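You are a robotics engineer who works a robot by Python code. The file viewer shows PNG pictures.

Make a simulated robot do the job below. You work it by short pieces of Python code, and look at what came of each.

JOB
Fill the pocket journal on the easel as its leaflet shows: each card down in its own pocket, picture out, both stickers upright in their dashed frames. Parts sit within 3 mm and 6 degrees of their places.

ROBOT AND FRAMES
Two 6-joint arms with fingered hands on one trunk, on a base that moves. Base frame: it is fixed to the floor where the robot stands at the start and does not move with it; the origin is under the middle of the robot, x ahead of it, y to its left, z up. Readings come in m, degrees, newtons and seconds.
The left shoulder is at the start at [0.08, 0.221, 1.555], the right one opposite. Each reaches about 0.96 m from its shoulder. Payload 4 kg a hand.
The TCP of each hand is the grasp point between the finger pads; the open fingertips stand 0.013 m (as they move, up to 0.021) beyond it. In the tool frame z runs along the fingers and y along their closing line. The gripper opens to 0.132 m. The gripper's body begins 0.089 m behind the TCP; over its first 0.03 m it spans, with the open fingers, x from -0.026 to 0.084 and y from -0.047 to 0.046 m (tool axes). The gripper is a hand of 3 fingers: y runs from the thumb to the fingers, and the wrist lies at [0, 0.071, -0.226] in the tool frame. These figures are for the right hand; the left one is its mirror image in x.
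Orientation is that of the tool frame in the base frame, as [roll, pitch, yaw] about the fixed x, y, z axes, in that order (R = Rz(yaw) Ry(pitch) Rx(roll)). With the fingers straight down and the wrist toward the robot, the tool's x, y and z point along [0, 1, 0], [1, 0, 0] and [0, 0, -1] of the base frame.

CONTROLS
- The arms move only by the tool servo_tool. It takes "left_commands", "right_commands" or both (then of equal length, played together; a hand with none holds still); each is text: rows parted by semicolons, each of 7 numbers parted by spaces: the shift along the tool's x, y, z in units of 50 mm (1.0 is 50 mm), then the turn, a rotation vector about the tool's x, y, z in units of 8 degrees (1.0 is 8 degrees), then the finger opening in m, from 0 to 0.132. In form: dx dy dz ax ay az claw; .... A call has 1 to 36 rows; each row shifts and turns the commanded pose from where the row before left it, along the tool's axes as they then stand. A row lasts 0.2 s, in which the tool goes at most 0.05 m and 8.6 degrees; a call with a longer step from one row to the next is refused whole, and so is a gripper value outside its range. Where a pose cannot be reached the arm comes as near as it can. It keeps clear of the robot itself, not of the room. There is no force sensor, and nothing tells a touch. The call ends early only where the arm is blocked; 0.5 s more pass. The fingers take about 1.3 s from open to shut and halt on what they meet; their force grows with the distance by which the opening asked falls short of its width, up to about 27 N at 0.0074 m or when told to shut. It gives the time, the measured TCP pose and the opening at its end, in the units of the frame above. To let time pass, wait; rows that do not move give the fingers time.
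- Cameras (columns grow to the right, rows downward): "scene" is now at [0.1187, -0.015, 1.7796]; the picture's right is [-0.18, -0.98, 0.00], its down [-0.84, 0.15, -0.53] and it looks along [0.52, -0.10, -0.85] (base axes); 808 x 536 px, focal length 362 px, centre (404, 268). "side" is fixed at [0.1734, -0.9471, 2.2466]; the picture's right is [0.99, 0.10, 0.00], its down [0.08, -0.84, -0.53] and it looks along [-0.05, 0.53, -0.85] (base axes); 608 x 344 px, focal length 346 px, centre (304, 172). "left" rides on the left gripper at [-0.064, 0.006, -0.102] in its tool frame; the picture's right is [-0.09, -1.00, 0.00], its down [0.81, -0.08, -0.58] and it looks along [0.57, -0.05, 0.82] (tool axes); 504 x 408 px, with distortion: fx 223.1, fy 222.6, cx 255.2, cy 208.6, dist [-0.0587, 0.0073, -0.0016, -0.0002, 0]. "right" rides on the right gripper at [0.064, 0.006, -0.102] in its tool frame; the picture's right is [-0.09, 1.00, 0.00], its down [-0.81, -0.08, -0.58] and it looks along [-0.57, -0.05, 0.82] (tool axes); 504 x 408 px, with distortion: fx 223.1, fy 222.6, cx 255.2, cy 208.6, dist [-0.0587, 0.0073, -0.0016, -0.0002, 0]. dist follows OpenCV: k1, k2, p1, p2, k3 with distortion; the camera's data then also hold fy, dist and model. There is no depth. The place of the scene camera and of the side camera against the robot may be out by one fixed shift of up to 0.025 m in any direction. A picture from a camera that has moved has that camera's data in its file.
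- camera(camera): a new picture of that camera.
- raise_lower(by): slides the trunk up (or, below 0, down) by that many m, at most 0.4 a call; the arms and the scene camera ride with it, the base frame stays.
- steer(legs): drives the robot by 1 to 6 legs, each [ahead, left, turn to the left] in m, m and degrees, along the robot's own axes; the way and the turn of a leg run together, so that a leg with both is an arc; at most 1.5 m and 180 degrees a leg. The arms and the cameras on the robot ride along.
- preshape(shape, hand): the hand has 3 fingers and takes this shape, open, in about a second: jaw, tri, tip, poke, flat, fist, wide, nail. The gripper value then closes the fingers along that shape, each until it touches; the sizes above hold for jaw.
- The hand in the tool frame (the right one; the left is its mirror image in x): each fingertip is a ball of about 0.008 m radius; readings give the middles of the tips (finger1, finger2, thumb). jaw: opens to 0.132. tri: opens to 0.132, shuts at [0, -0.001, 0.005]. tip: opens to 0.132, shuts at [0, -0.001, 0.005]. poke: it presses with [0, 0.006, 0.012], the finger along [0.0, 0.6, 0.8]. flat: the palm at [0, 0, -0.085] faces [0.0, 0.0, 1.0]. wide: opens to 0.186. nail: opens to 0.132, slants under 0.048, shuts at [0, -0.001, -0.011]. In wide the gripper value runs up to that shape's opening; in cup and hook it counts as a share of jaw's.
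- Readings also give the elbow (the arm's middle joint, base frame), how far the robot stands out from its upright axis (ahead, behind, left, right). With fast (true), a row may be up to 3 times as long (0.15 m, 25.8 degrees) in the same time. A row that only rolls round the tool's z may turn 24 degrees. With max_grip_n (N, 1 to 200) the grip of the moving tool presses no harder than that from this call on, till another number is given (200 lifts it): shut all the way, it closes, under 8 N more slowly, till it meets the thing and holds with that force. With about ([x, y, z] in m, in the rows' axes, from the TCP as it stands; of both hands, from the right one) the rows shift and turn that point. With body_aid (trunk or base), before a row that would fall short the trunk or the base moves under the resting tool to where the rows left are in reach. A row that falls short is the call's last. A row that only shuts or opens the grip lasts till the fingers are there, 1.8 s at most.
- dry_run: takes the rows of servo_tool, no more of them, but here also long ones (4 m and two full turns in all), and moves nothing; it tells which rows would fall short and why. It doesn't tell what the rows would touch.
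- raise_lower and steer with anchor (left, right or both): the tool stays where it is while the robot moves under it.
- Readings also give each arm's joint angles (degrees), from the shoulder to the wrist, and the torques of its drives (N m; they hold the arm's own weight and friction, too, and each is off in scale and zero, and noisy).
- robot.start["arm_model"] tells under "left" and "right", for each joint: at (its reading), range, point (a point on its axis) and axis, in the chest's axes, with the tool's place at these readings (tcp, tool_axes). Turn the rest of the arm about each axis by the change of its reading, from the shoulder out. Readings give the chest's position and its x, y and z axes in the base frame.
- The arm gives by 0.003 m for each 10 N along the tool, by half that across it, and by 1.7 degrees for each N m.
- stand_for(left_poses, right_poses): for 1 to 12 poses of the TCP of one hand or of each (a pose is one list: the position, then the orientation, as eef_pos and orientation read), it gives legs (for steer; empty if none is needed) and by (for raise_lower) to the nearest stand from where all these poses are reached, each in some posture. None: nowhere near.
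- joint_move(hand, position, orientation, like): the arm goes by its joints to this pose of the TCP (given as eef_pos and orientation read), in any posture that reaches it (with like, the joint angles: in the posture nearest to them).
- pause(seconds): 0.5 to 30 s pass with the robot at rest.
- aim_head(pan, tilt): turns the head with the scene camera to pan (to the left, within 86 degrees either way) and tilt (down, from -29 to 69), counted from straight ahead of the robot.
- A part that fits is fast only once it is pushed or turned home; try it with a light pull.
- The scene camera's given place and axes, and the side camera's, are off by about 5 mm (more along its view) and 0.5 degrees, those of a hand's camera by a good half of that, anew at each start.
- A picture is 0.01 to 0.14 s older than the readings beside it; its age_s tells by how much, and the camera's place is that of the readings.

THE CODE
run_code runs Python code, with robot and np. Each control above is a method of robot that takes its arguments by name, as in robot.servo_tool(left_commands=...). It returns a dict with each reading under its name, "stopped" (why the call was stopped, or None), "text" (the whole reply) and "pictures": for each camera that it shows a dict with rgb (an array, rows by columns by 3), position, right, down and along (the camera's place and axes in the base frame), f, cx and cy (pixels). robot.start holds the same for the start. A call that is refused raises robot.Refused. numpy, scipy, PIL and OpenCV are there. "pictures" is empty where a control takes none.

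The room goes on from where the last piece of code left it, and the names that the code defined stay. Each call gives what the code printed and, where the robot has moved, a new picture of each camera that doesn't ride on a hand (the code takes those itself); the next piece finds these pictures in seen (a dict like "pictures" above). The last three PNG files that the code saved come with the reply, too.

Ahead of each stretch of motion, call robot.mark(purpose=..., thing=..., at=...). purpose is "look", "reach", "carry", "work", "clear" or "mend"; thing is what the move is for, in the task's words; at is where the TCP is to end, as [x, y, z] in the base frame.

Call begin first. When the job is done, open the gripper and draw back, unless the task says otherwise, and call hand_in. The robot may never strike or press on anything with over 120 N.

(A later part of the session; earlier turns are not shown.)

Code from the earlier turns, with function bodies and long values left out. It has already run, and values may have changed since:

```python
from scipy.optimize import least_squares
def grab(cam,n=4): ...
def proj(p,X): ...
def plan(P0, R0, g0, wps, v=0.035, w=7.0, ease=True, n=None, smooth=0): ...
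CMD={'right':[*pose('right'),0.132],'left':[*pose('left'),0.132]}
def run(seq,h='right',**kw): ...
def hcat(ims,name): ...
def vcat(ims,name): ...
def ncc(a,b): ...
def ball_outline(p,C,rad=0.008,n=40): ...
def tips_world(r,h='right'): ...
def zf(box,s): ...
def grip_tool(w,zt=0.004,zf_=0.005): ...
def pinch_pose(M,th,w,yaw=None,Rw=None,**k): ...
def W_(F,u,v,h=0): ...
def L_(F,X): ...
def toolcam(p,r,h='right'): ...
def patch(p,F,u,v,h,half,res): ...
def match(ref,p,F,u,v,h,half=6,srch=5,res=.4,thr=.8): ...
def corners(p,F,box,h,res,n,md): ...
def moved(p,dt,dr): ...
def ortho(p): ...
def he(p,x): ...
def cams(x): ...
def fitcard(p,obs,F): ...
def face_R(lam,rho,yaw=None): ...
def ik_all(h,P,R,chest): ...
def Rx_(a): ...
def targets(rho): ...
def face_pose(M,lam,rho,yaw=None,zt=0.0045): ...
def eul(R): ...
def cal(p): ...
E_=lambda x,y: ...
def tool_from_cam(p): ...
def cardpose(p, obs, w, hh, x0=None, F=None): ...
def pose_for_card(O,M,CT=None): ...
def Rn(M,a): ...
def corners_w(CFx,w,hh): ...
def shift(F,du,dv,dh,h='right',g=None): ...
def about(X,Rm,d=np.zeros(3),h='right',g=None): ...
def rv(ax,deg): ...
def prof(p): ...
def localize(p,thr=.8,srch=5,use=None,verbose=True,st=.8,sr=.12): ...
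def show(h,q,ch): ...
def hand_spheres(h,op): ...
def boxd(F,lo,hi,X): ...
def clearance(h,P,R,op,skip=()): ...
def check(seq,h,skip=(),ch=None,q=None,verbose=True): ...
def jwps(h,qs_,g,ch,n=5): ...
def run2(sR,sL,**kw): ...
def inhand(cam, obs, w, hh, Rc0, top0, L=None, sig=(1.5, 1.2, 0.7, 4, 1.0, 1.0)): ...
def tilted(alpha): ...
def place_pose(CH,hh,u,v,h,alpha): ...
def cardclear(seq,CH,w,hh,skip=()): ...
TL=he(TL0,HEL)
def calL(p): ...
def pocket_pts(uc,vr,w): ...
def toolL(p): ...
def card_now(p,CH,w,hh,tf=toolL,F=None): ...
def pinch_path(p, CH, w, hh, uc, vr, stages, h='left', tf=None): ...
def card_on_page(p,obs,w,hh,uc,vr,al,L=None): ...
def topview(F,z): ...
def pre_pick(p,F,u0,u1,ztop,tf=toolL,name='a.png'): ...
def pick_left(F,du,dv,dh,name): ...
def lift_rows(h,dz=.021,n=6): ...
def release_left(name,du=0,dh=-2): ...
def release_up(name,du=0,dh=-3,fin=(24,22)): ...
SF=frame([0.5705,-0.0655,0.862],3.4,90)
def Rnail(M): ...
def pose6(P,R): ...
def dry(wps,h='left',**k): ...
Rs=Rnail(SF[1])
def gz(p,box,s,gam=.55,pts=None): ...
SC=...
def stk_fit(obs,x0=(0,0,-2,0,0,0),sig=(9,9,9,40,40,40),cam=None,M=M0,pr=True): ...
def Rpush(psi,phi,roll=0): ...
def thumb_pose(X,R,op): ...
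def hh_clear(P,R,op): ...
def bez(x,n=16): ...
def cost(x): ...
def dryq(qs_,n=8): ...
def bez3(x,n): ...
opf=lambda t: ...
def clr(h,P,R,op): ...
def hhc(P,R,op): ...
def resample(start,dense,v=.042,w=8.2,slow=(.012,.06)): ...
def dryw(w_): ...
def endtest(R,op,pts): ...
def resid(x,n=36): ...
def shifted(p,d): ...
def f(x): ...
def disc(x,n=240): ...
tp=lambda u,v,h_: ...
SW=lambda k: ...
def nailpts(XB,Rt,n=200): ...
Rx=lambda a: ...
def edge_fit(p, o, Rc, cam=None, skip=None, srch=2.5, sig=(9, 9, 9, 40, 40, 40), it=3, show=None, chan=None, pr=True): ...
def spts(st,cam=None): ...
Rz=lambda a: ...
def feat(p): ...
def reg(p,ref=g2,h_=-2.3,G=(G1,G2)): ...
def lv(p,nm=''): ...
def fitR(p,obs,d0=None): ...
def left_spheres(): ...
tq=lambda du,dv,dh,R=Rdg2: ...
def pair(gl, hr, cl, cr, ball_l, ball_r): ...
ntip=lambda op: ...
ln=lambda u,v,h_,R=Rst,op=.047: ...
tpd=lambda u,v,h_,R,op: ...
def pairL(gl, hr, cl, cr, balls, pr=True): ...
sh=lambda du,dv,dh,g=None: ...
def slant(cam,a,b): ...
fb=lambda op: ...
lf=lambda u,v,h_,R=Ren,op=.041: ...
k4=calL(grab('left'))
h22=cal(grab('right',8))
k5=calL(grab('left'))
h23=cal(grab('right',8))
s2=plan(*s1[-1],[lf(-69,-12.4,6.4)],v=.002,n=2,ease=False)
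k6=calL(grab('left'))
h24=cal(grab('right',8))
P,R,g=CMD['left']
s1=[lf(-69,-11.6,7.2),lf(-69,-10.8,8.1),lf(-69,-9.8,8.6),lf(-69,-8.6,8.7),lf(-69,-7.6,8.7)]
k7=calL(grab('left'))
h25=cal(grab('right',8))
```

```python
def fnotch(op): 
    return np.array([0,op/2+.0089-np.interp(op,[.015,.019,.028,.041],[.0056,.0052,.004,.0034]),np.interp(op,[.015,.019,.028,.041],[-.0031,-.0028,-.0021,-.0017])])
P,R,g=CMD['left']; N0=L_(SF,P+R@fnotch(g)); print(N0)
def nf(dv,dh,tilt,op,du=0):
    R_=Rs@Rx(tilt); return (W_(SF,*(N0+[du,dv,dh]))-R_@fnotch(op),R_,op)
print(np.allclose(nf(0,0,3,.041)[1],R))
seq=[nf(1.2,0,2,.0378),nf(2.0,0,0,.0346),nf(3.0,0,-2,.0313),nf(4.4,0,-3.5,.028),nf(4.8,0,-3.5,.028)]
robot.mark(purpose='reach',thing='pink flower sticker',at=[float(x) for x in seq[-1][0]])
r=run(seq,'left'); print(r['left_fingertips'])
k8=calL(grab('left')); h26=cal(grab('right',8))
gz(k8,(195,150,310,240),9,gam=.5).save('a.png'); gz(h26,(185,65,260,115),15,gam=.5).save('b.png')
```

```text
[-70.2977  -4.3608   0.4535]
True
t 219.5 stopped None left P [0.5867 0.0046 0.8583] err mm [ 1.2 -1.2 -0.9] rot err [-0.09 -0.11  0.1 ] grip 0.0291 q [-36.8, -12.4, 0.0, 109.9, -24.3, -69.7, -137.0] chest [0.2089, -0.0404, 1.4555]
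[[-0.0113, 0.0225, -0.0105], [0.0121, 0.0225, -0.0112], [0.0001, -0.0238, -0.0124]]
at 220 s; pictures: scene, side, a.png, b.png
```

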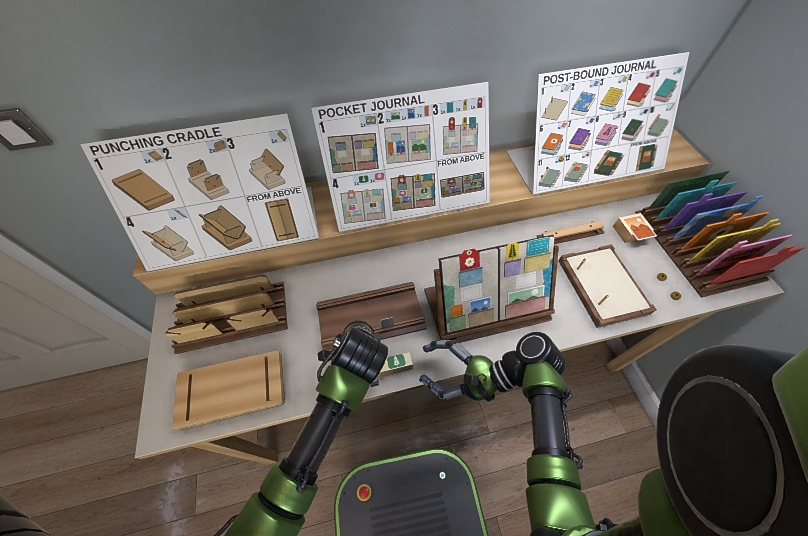

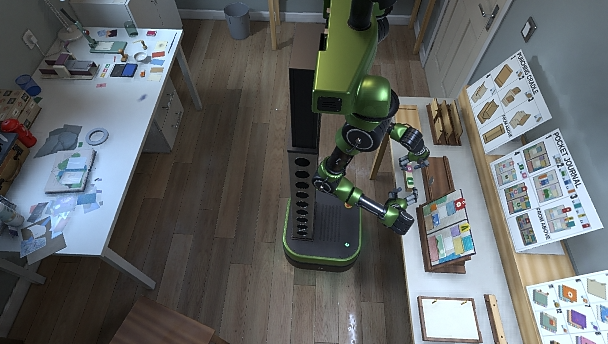

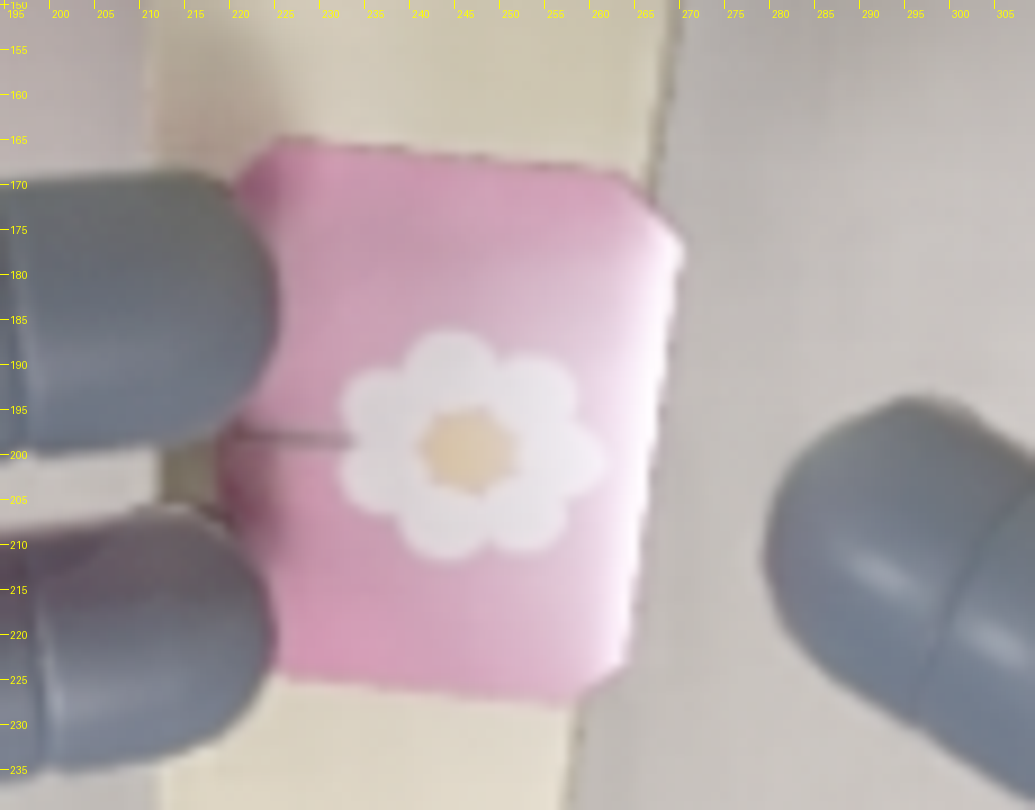

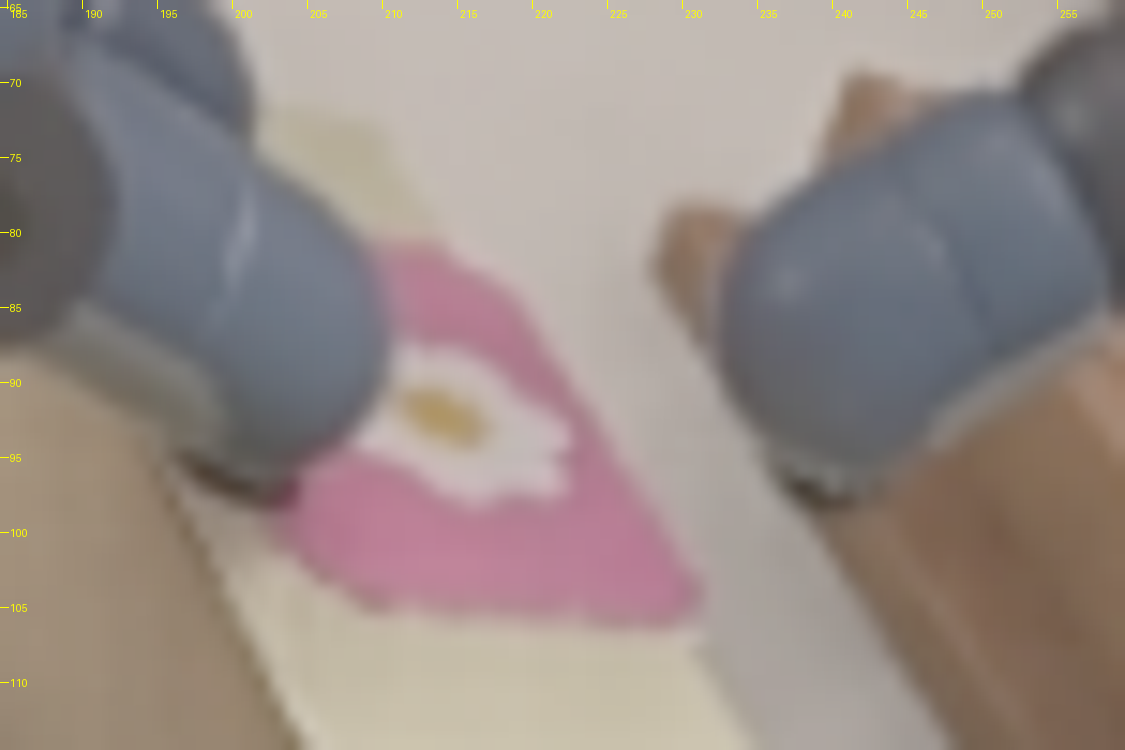

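```python
obsL=dict(BLb=(220.3,169.8),BLs=(225.5,164.5),TLs=(263.5,168.6),TLt=(270.3,176.6),TRs=(257.7,228),TRt=(264.2,223.2))
Pl,Rl=toolL(k8); Mp=Rl.T@SF[1]
x0=Rl.T@(W_(SF,-67.6,12,-2.7)-Pl)*1000; print(x0)
o,Rc=stk_fit(obsL,x0=(*x0,0,0,0),sig=(9,9,9,3,1,10),M=Mp)
for k,c in SC.items():
    X=(1000*o+Rc@np.array([*c,0])); print(k,X.round(1),L_(SF,Pl+Rl@X/1000).round(1))
# right camera expressed in the left tool frame, shifted so that the sticker fits
obsR=dict(TLt=(218.8,84.6),TRt=(231.4,103.8),TRs=(229.2,106.8),BRs=(209,105.4))
def camT(hr,Pl,Rl,d):
    q=dict(hr); q['position']=Rl.T@(hr['position']-Pl)+d/1000
    for k in ('right','down','along'): q[k]=Rl.T@hr[k]
    return q
f=lambda d:np.r_[np.ravel([proj(camT(h26,Pl,Rl,d),o+Rc@np.array([*SC[k],0])/1000)[0]-uv for k,uv in obsR.items()])/.4,d/4]
s=least_squares(f,np.zeros(3)); print(s.x.round(1),s.fun.round(1)); cT=camT(h26,Pl,Rl,s.x)
ft=np.array(r['left_fingertips'])
pts=np.vstack([ball_outline(cT,ft[1],.008),ball_outline(cT,ft[2],.009)]+[proj(cT,o+Rc@np.array([*c,0])/1000) for c in SC.values()]+[proj(cT,np.array([[0,y,z] for y in (-.018,-.020,-.022) for z in (-.002,0)]))])
hh=cal(grab('right',12))
gz(hh,(190,72,255,112),18,gam=.5,pts=pts).save('a.png')
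gz(k8,(200,160,320,240),9,gam=.5,pts=np.vstack([ball_outline(TL,ft[0],.008),ball_outline(TL,ft[1],.008),ball_outline(TL,ft[2],.009)])).save('b.png')
gz(hh,(226,80,256,104),36,gam=.5).save('c.png')
```

```text
[-0.0002  9.1682 -2.1297]
pose [ 3.11  6.25  1.19  4.29  0.82 -1.18] sd [0.4 0.1 0.6 1.1 0.6 0.3] res [-0.8  0.1  0.6 -0.1  0.4  0.5 -0.3 -0.4  0.1 -0.6 -0.   0.5]
BLs [-16.7  16.8   2.9] [-84.3   4.   -7.2]
BLb [-12.9  20.4   3.3] [-80.5   0.4  -7.5]
BRb [19.7 19.8  2.8] [-47.9   1.1  -7. ]
BRs [23.3 16.1  2.2] [-44.3   4.9  -6.7]
TRs [22.9 -4.3 -0.5] [-44.7  25.4  -5.1]
TRt [19.1 -7.9 -0.9] [-48.5  29.   -4.9]
TLt [-13.5  -7.3  -0.4] [-81.1  28.3  -5.4]
TLs [-17.1  -3.6   0.1] [-84.7  24.6  -5.7]
[7.4 0.1 1.2] [-0.9 -1.1 -0.   0.3  0.8 -1.2  0.1  2.   1.8  0.   0.3]
at 220 s; pictures: a.png, b.png, c.png
```

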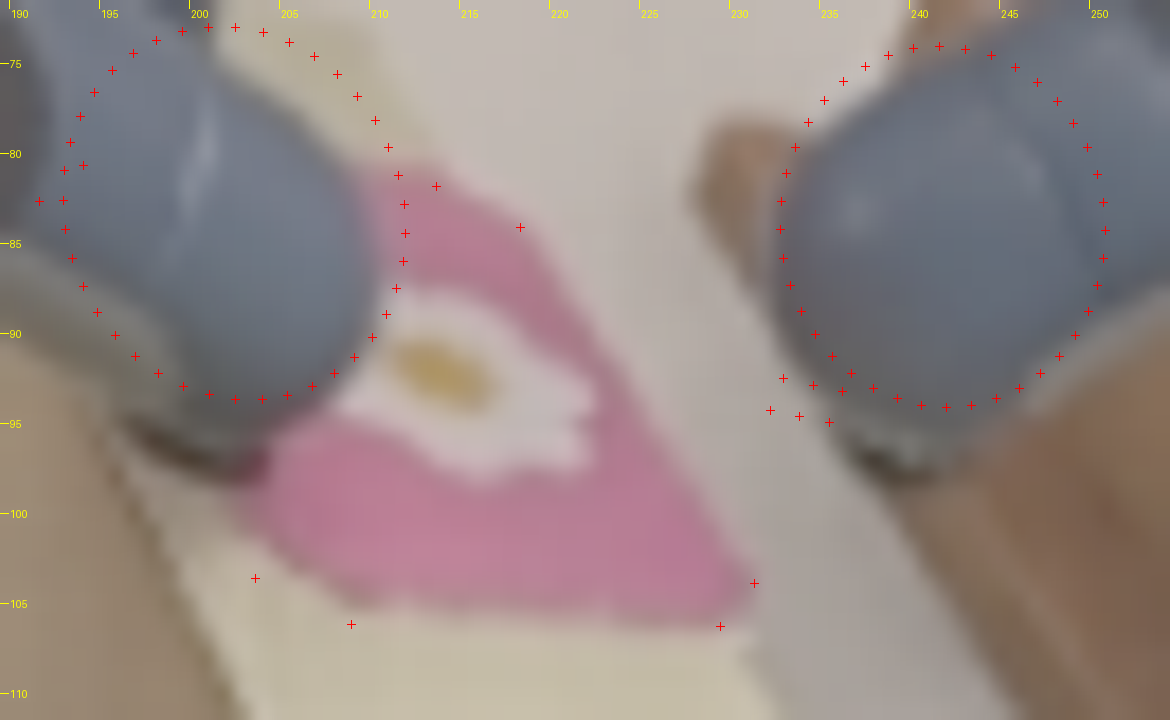

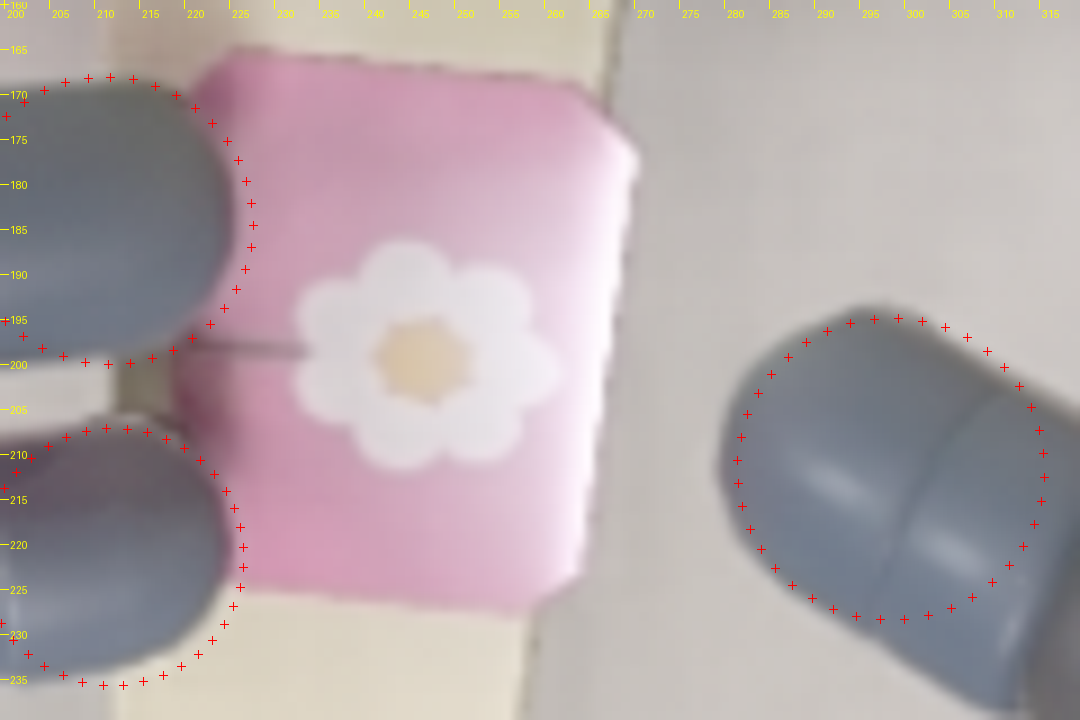

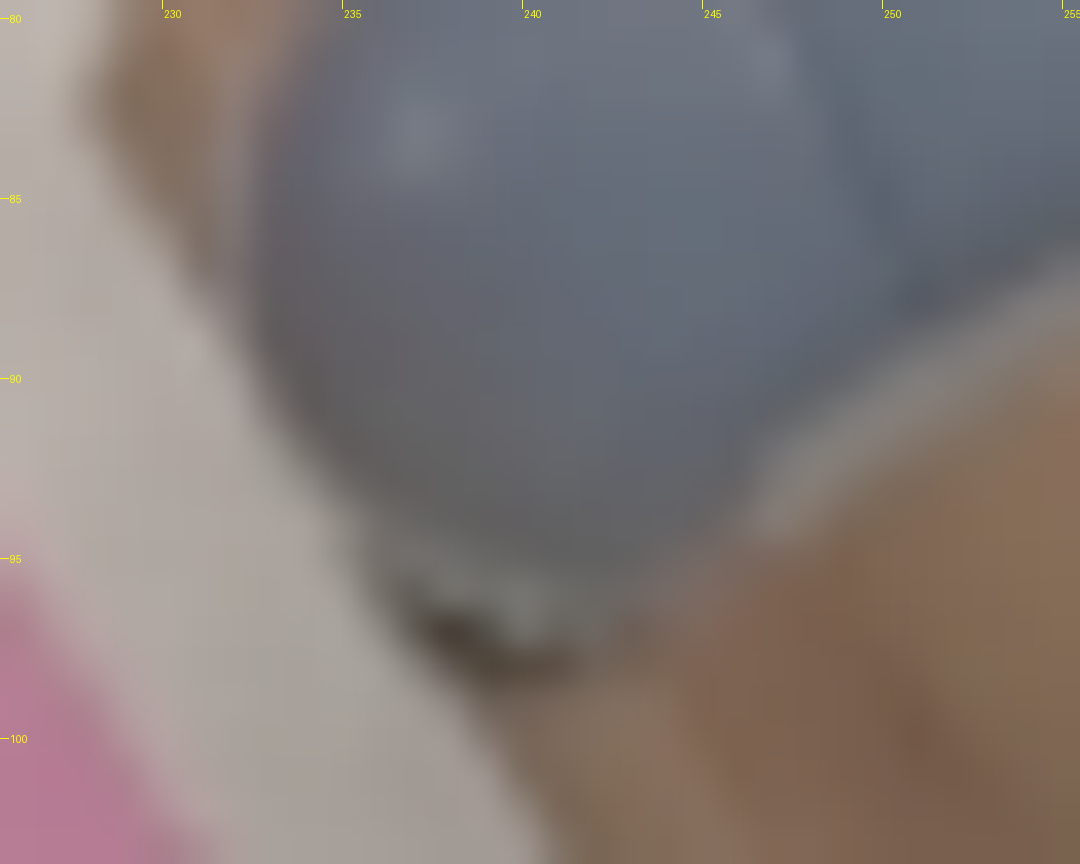

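```python
robot.mark(purpose='mend',thing='pink flower sticker',at=[float(x) for x in nf(9,-1.9,-3.5,.028,1.5)[0]])
seq=[nf(3,0,-3.5,.028,.8),nf(1.2,-.2,-3.5,.028,1.5),nf(1.0,-1.2,-3.5,.028,1.5),nf(1.0,-1.9,-3.5,.028,1.5),nf(1.0,-1.9,-3.5,.028,1.5),nf(2.5,-1.9,-3.5,.028,1.5),nf(4.5,-1.9,-3.5,.028,1.5)]
r=run(seq,'left'); print(r['left_fingertips'])
k9=calL(grab('left')); h27=cal(grab('right',8))
hcat([gz(k9,(205,150,290,240),8,gam=.5),gz(k8,(205,150,290,240),8,gam=.5)],'a.png'); vcat([gz(h27,(185,70,260,112),14,gam=.5),gz(h26,(185,70,260,112),14,gam=.5)],'b.png')
```

```text
t 221.4 stopped None left P [0.5849 0.003  0.8571] err mm [-0.4 -1.3 -0.2] rot err [-0.09 -0.11  0.1 ] grip 0.0283 q [-37.1, -12.3, 0.0, 109.5, -24.4, -69.6, -136.6] chest [0.2088, -0.0404, 1.4555]
[[-0.0118, 0.0213, -0.0115], [0.0114, 0.0218, -0.0115], [0.0001, -0.0238, -0.0124]]
at 222 s; pictures: scene, side, a.png, b.png
```

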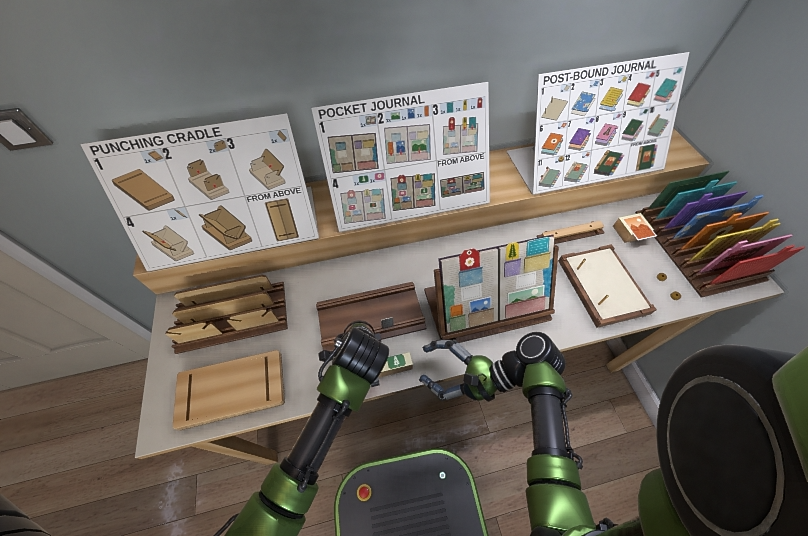

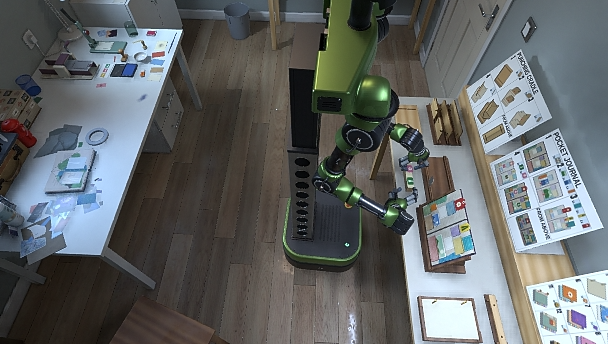

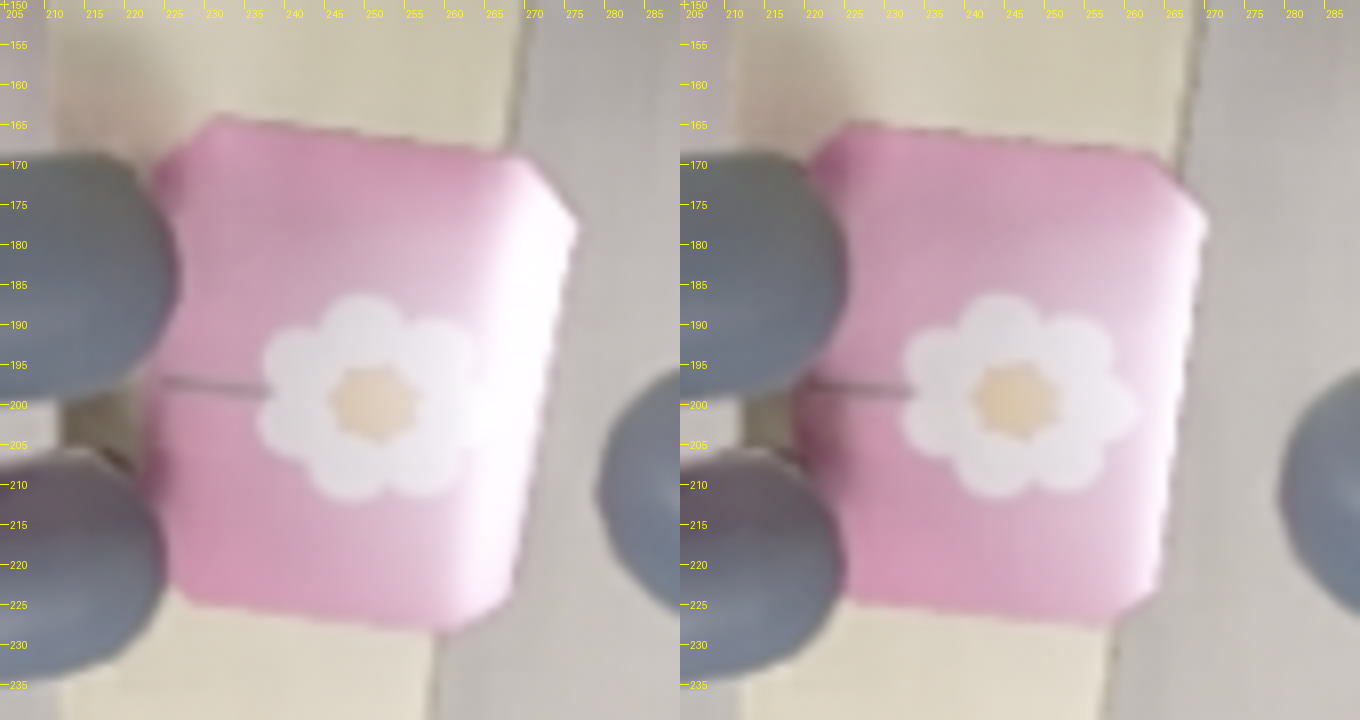

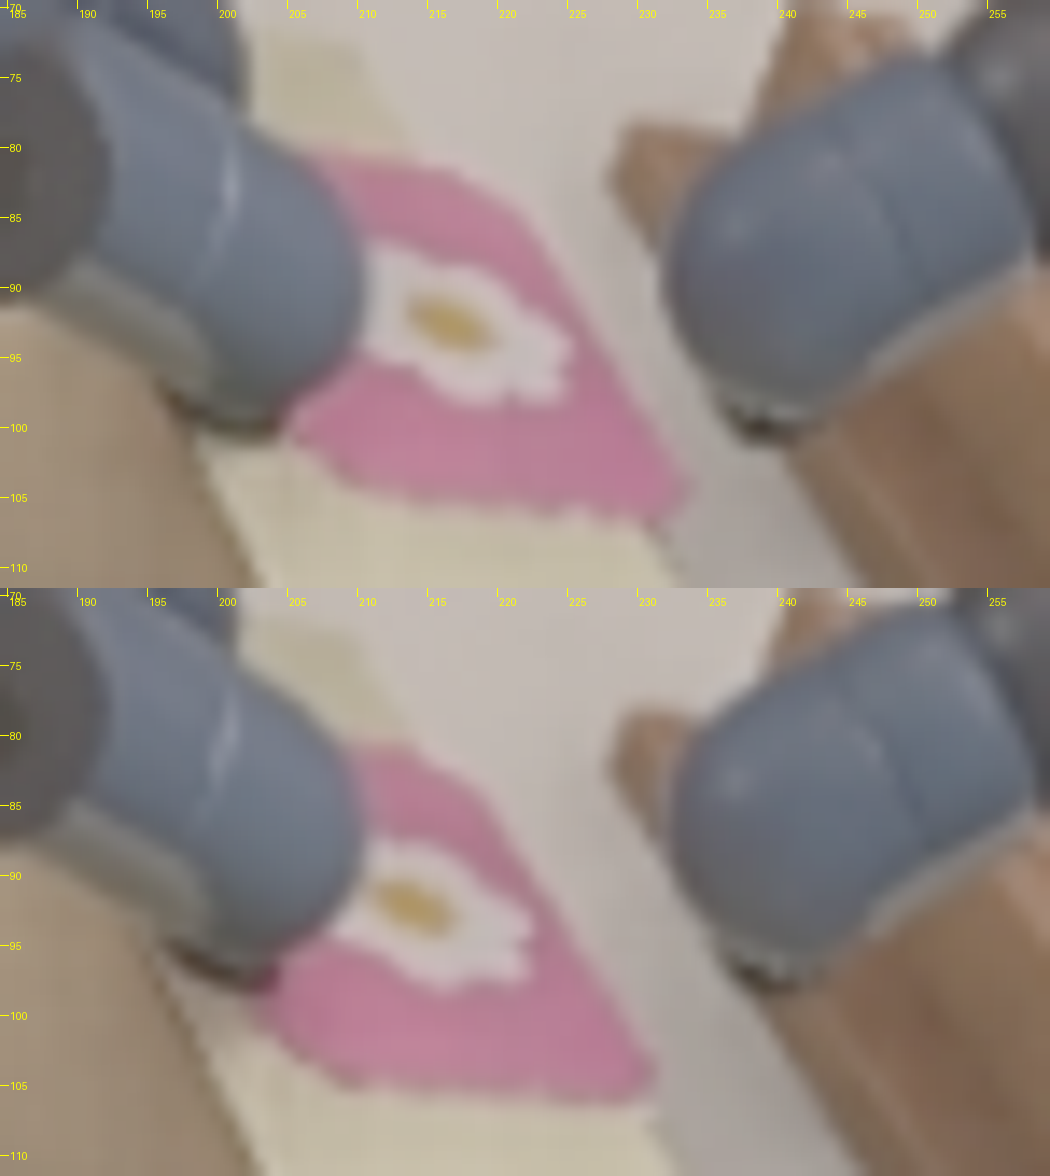

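```python
seq=[nf(5.1,-1.2,-3.5,.028,1.5),nf(5.7,-.5,-3.5,.028,1.5),nf(6.3,0,-3.5,.028,1.5),nf(6.7,0,-3.5,.028,1.5)]
r=run(seq,'left'); print(r['left_fingertips'])
k10=calL(grab('left')); h28=cal(grab('right',8))
hcat([gz(k10,(205,150,290,240),8,gam=.5),gz(k9,(205,150,290,240),8,gam=.5)],'a.png'); vcat([gz(h28,(185,70,260,112),14,gam=.5),gz(h27,(185,70,260,112),14,gam=.5)],'b.png')
```

```text
t 222.7 stopped None left P [0.5893 0.0048 0.8572] err mm [ 1.8  0.4 -2. ] rot err [-0.09 -0.11  0.1 ] grip 0.0283 q [-36.8, -12.0, 0.0, 109.6, -24.3, -69.7, -137.0] chest [0.2089, -0.0404, 1.4555]
[[-0.0118, 0.0213, -0.0115], [0.0114, 0.0218, -0.0115], [0.0001, -0.0238, -0.0124]]
at 223 s; pictures: scene, side, a.png, b.png
```

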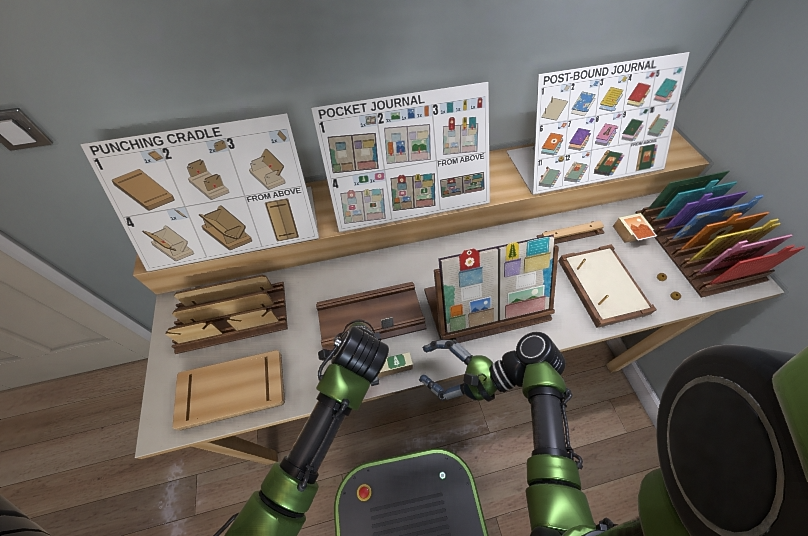

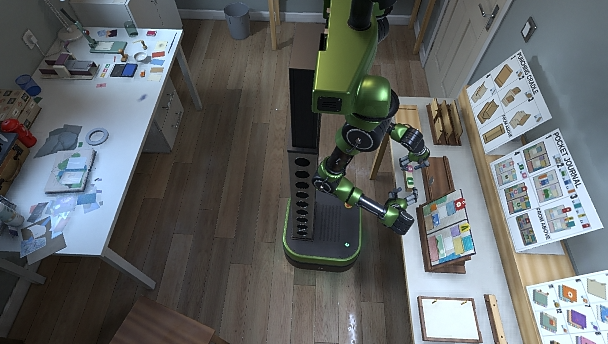

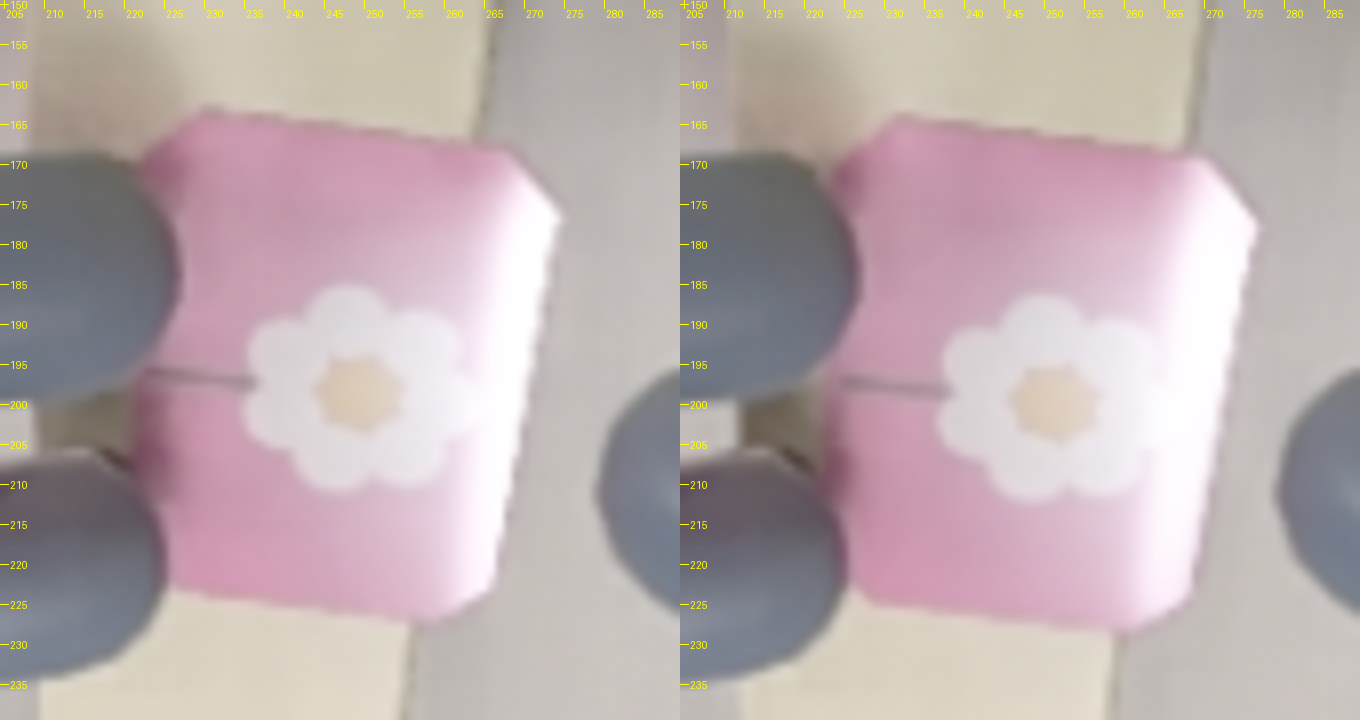

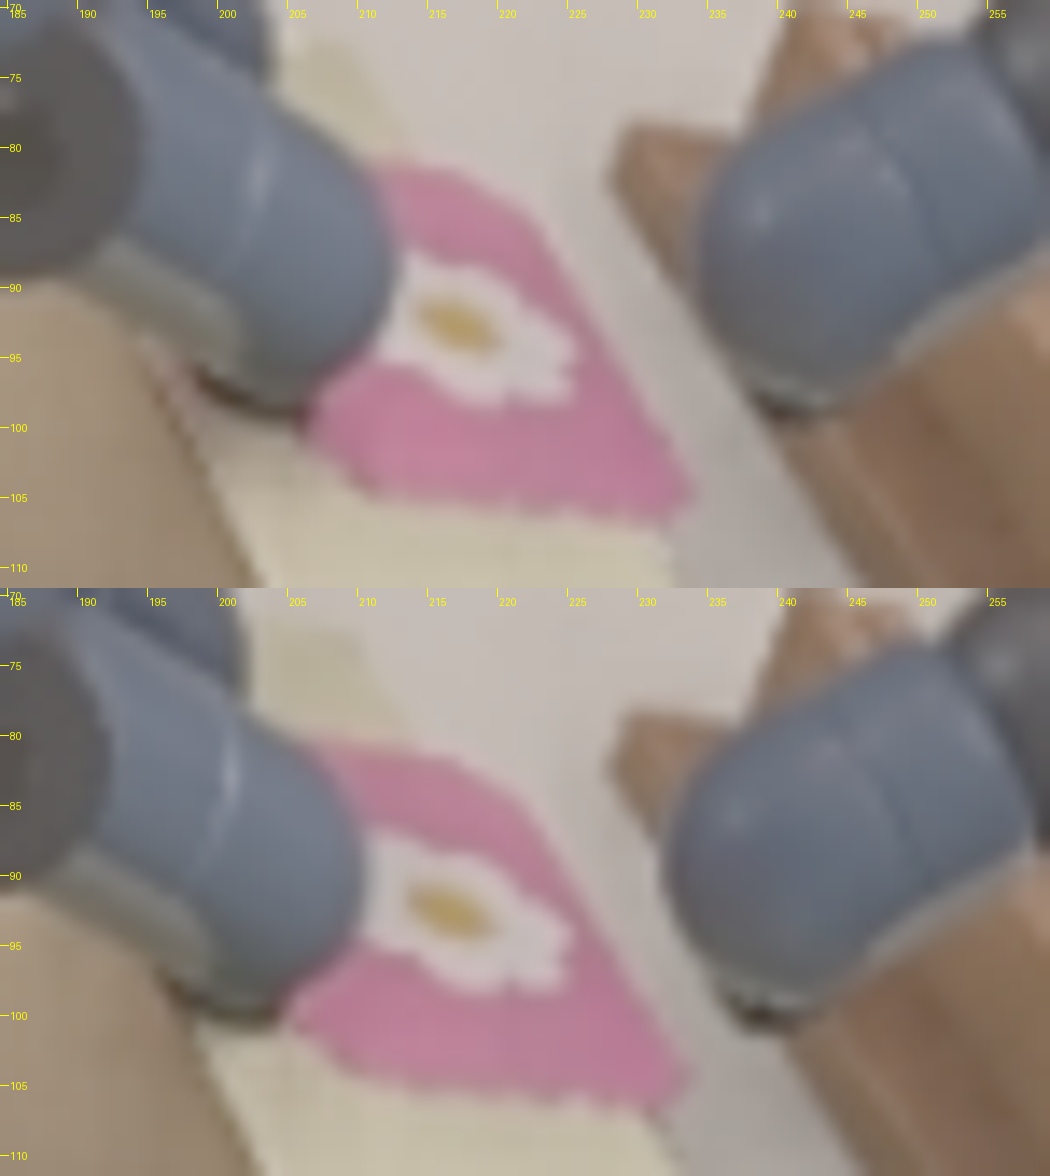

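```python
P,R,g=CMD['left']; Pb=P.copy()
def tp(dv,dh,g,du=0): return (Pb+SF[1]@np.array([du,dv,dh])/1000,R,g)
Rt=R.copy()
seq=[tp(-.5,1.3,.028),tp(-1.8,2.5,.0248),tp(-3.4,2.6,.0215),tp(-4.8,2.6,.0215)]
r=run(seq,'left'); print(r['left_fingertips'])
k11=calL(grab('left')); h29=cal(grab('right',10))
hcat([gz(k11,(210,150,310,240),7,gam=.5),gz(k10,(210,150,310,240),7,gam=.5)],'a.png'); gz(h29,(190,70,255,112),18,gam=.5).save('b.png')
```

```text
t 224.0 stopped None left P [0.5832 0.0041 0.8601] err mm [ 0.5 -0.  -1.7] rot err [-0.09 -0.21  0.1 ] grip 0.0219 q [-37.5, -12.5, 0.0, 110.4, -24.6, -70.3, -136.4] chest [0.2089, -0.0404, 1.4555]
[[-0.0122, 0.0192, -0.0108], [0.0121, 0.0195, -0.0104], [0.0002, -0.0194, -0.0119]]
at 224 s; pictures: scene, side, a.png, b.png
```

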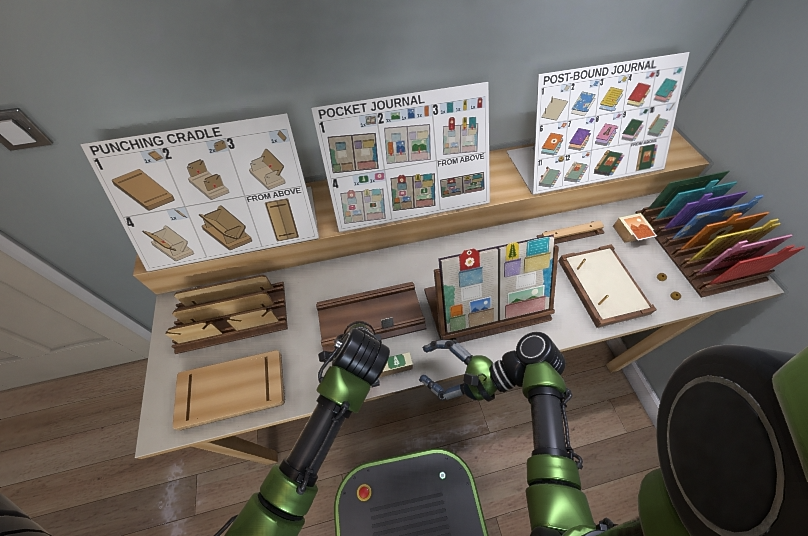

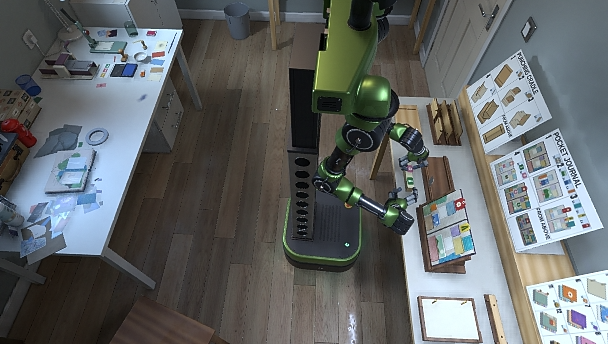

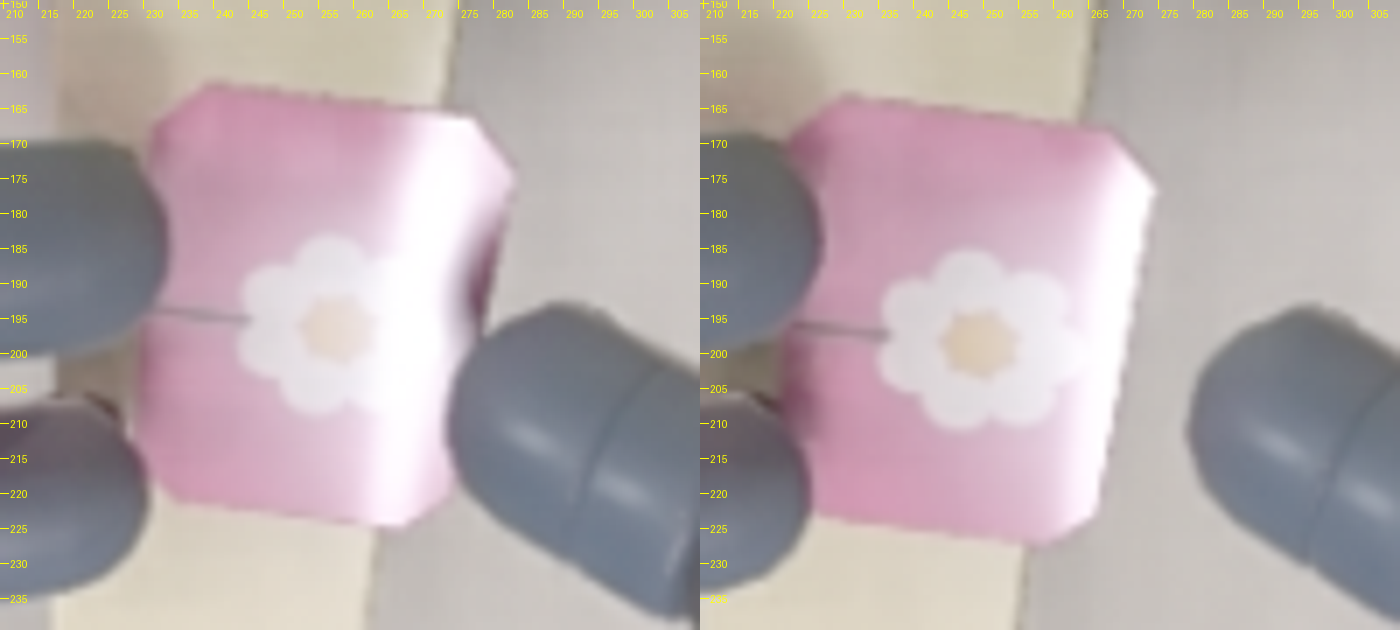

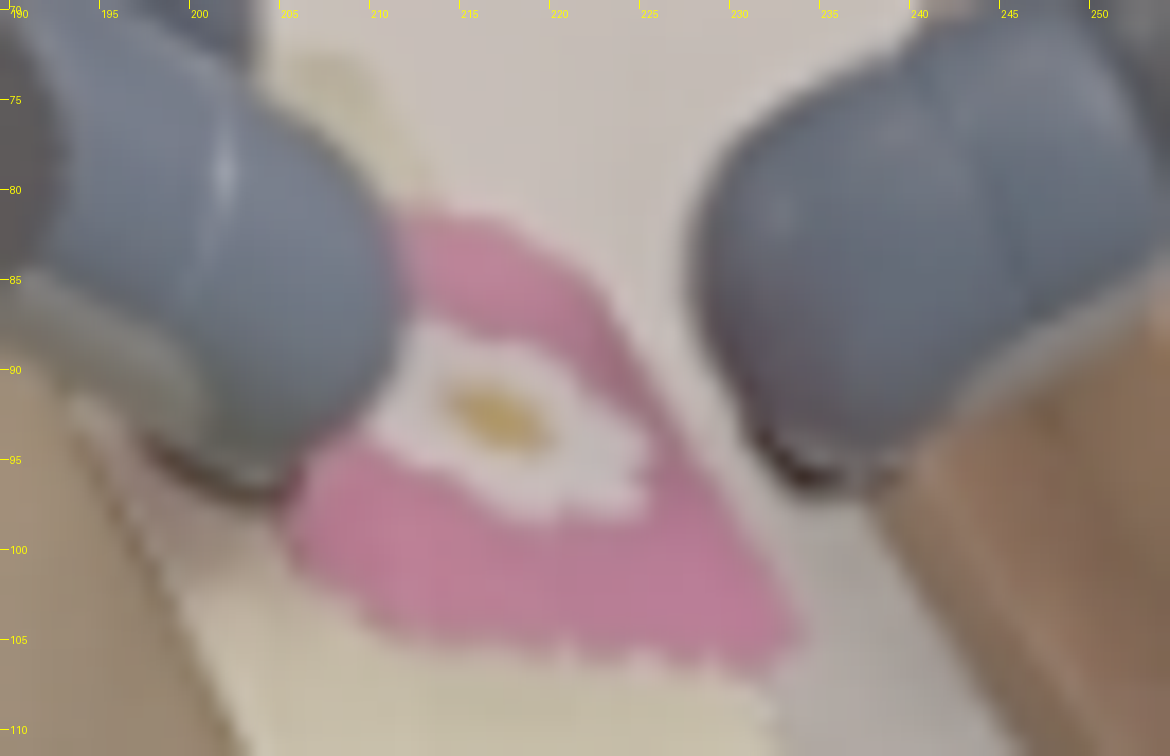

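```python
seq=[tp(-6.2,2.1,.0215),tp(-7.6,2.0,.0215),tp(-8.4,2.0,.0215),tp(-8.4,1.5,.0215)]
r=run(seq,'left'); print(r['left_fingertips'])
k12=calL(grab('left')); h30=cal(grab('right',10))
hcat([gz(k12,(210,150,310,240),7,gam=.5),gz(k11,(210,150,310,240),7,gam=.5)],'a.png'); gz(h30,(190,70,255,112),18,gam=.5).save('b.png')
```

```text
t 224.9 stopped None left P [0.5803 0.0031 0.8586] err mm [ 1.2 -0.8 -2.1] rot err [ 0.01 -0.2   0.1 ] grip 0.0213 q [-37.8, -13.0, 0.0, 110.6, -24.8, -70.2, -136.1] chest [0.2089, -0.0404, 1.4555]
[[-0.0122, 0.0192, -0.0108], [0.0121, 0.0195, -0.0104], [0.0002, -0.0194, -0.0119]]
at 225 s; pictures: scene, side, a.png, b.png
```

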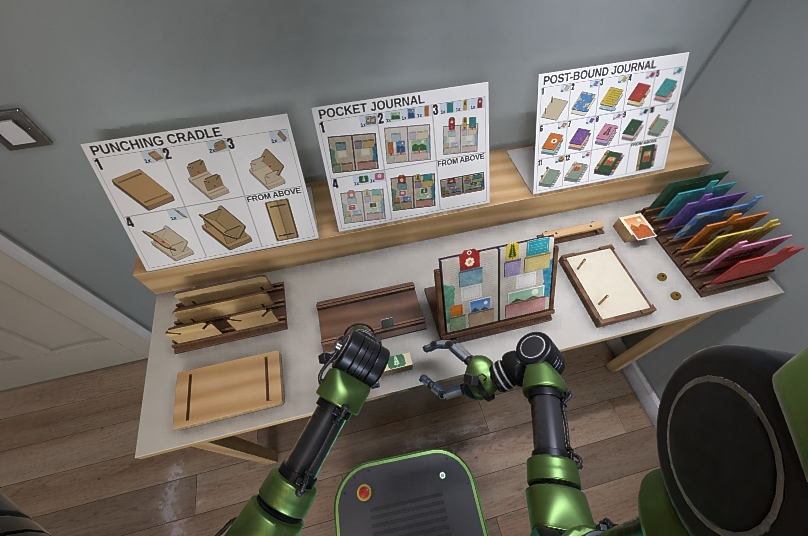

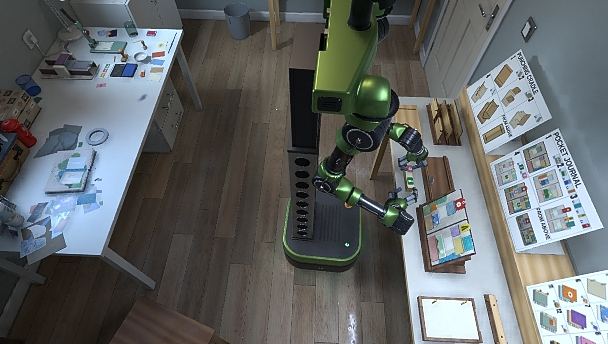

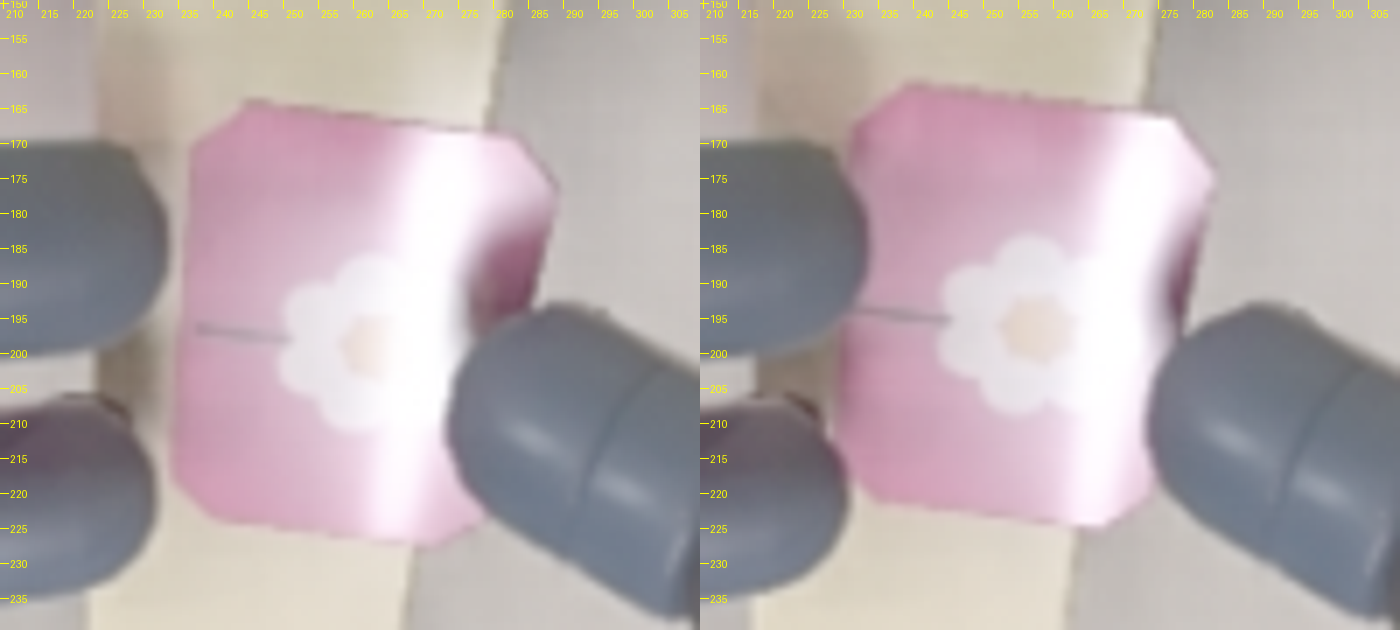

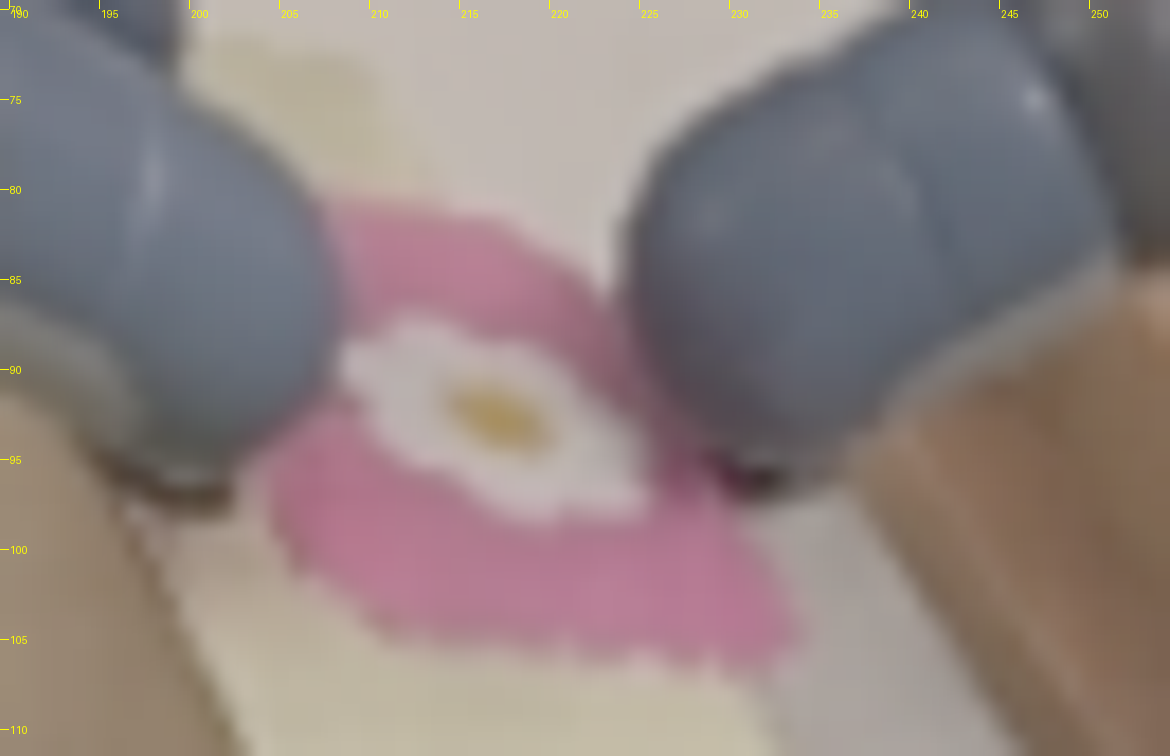

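```python
seq=[tp(-8.4,.8,.0215),tp(-8.4,.2,.0215)]
r=run(seq,'left'); print(r['left_fingertips'])
k13=calL(grab('left')); h31=cal(grab('right',10))
hcat([gz(k13,(210,150,310,240),7,gam=.5),gz(k12,(210,150,310,240),7,gam=.5)],'a.png'); gz(h31,(190,70,255,112),18,gam=.5).save('b.png')
```

```text
t 225.6 stopped None left P [0.5796 0.0023 0.857 ] err mm [ 0.5 -1.6 -2.4] rot err [ 0.11 -0.09  0.1 ] grip 0.0213 q [-37.8, -13.0, 0.0, 110.4, -24.8, -70.0, -135.9] chest [0.2089, -0.0404, 1.4555]
[[-0.0122, 0.0192, -0.0108], [0.0121, 0.0195, -0.0104], [0.0002, -0.0194, -0.0119]]
at 226 s; pictures: scene, side, a.png, b.png
```

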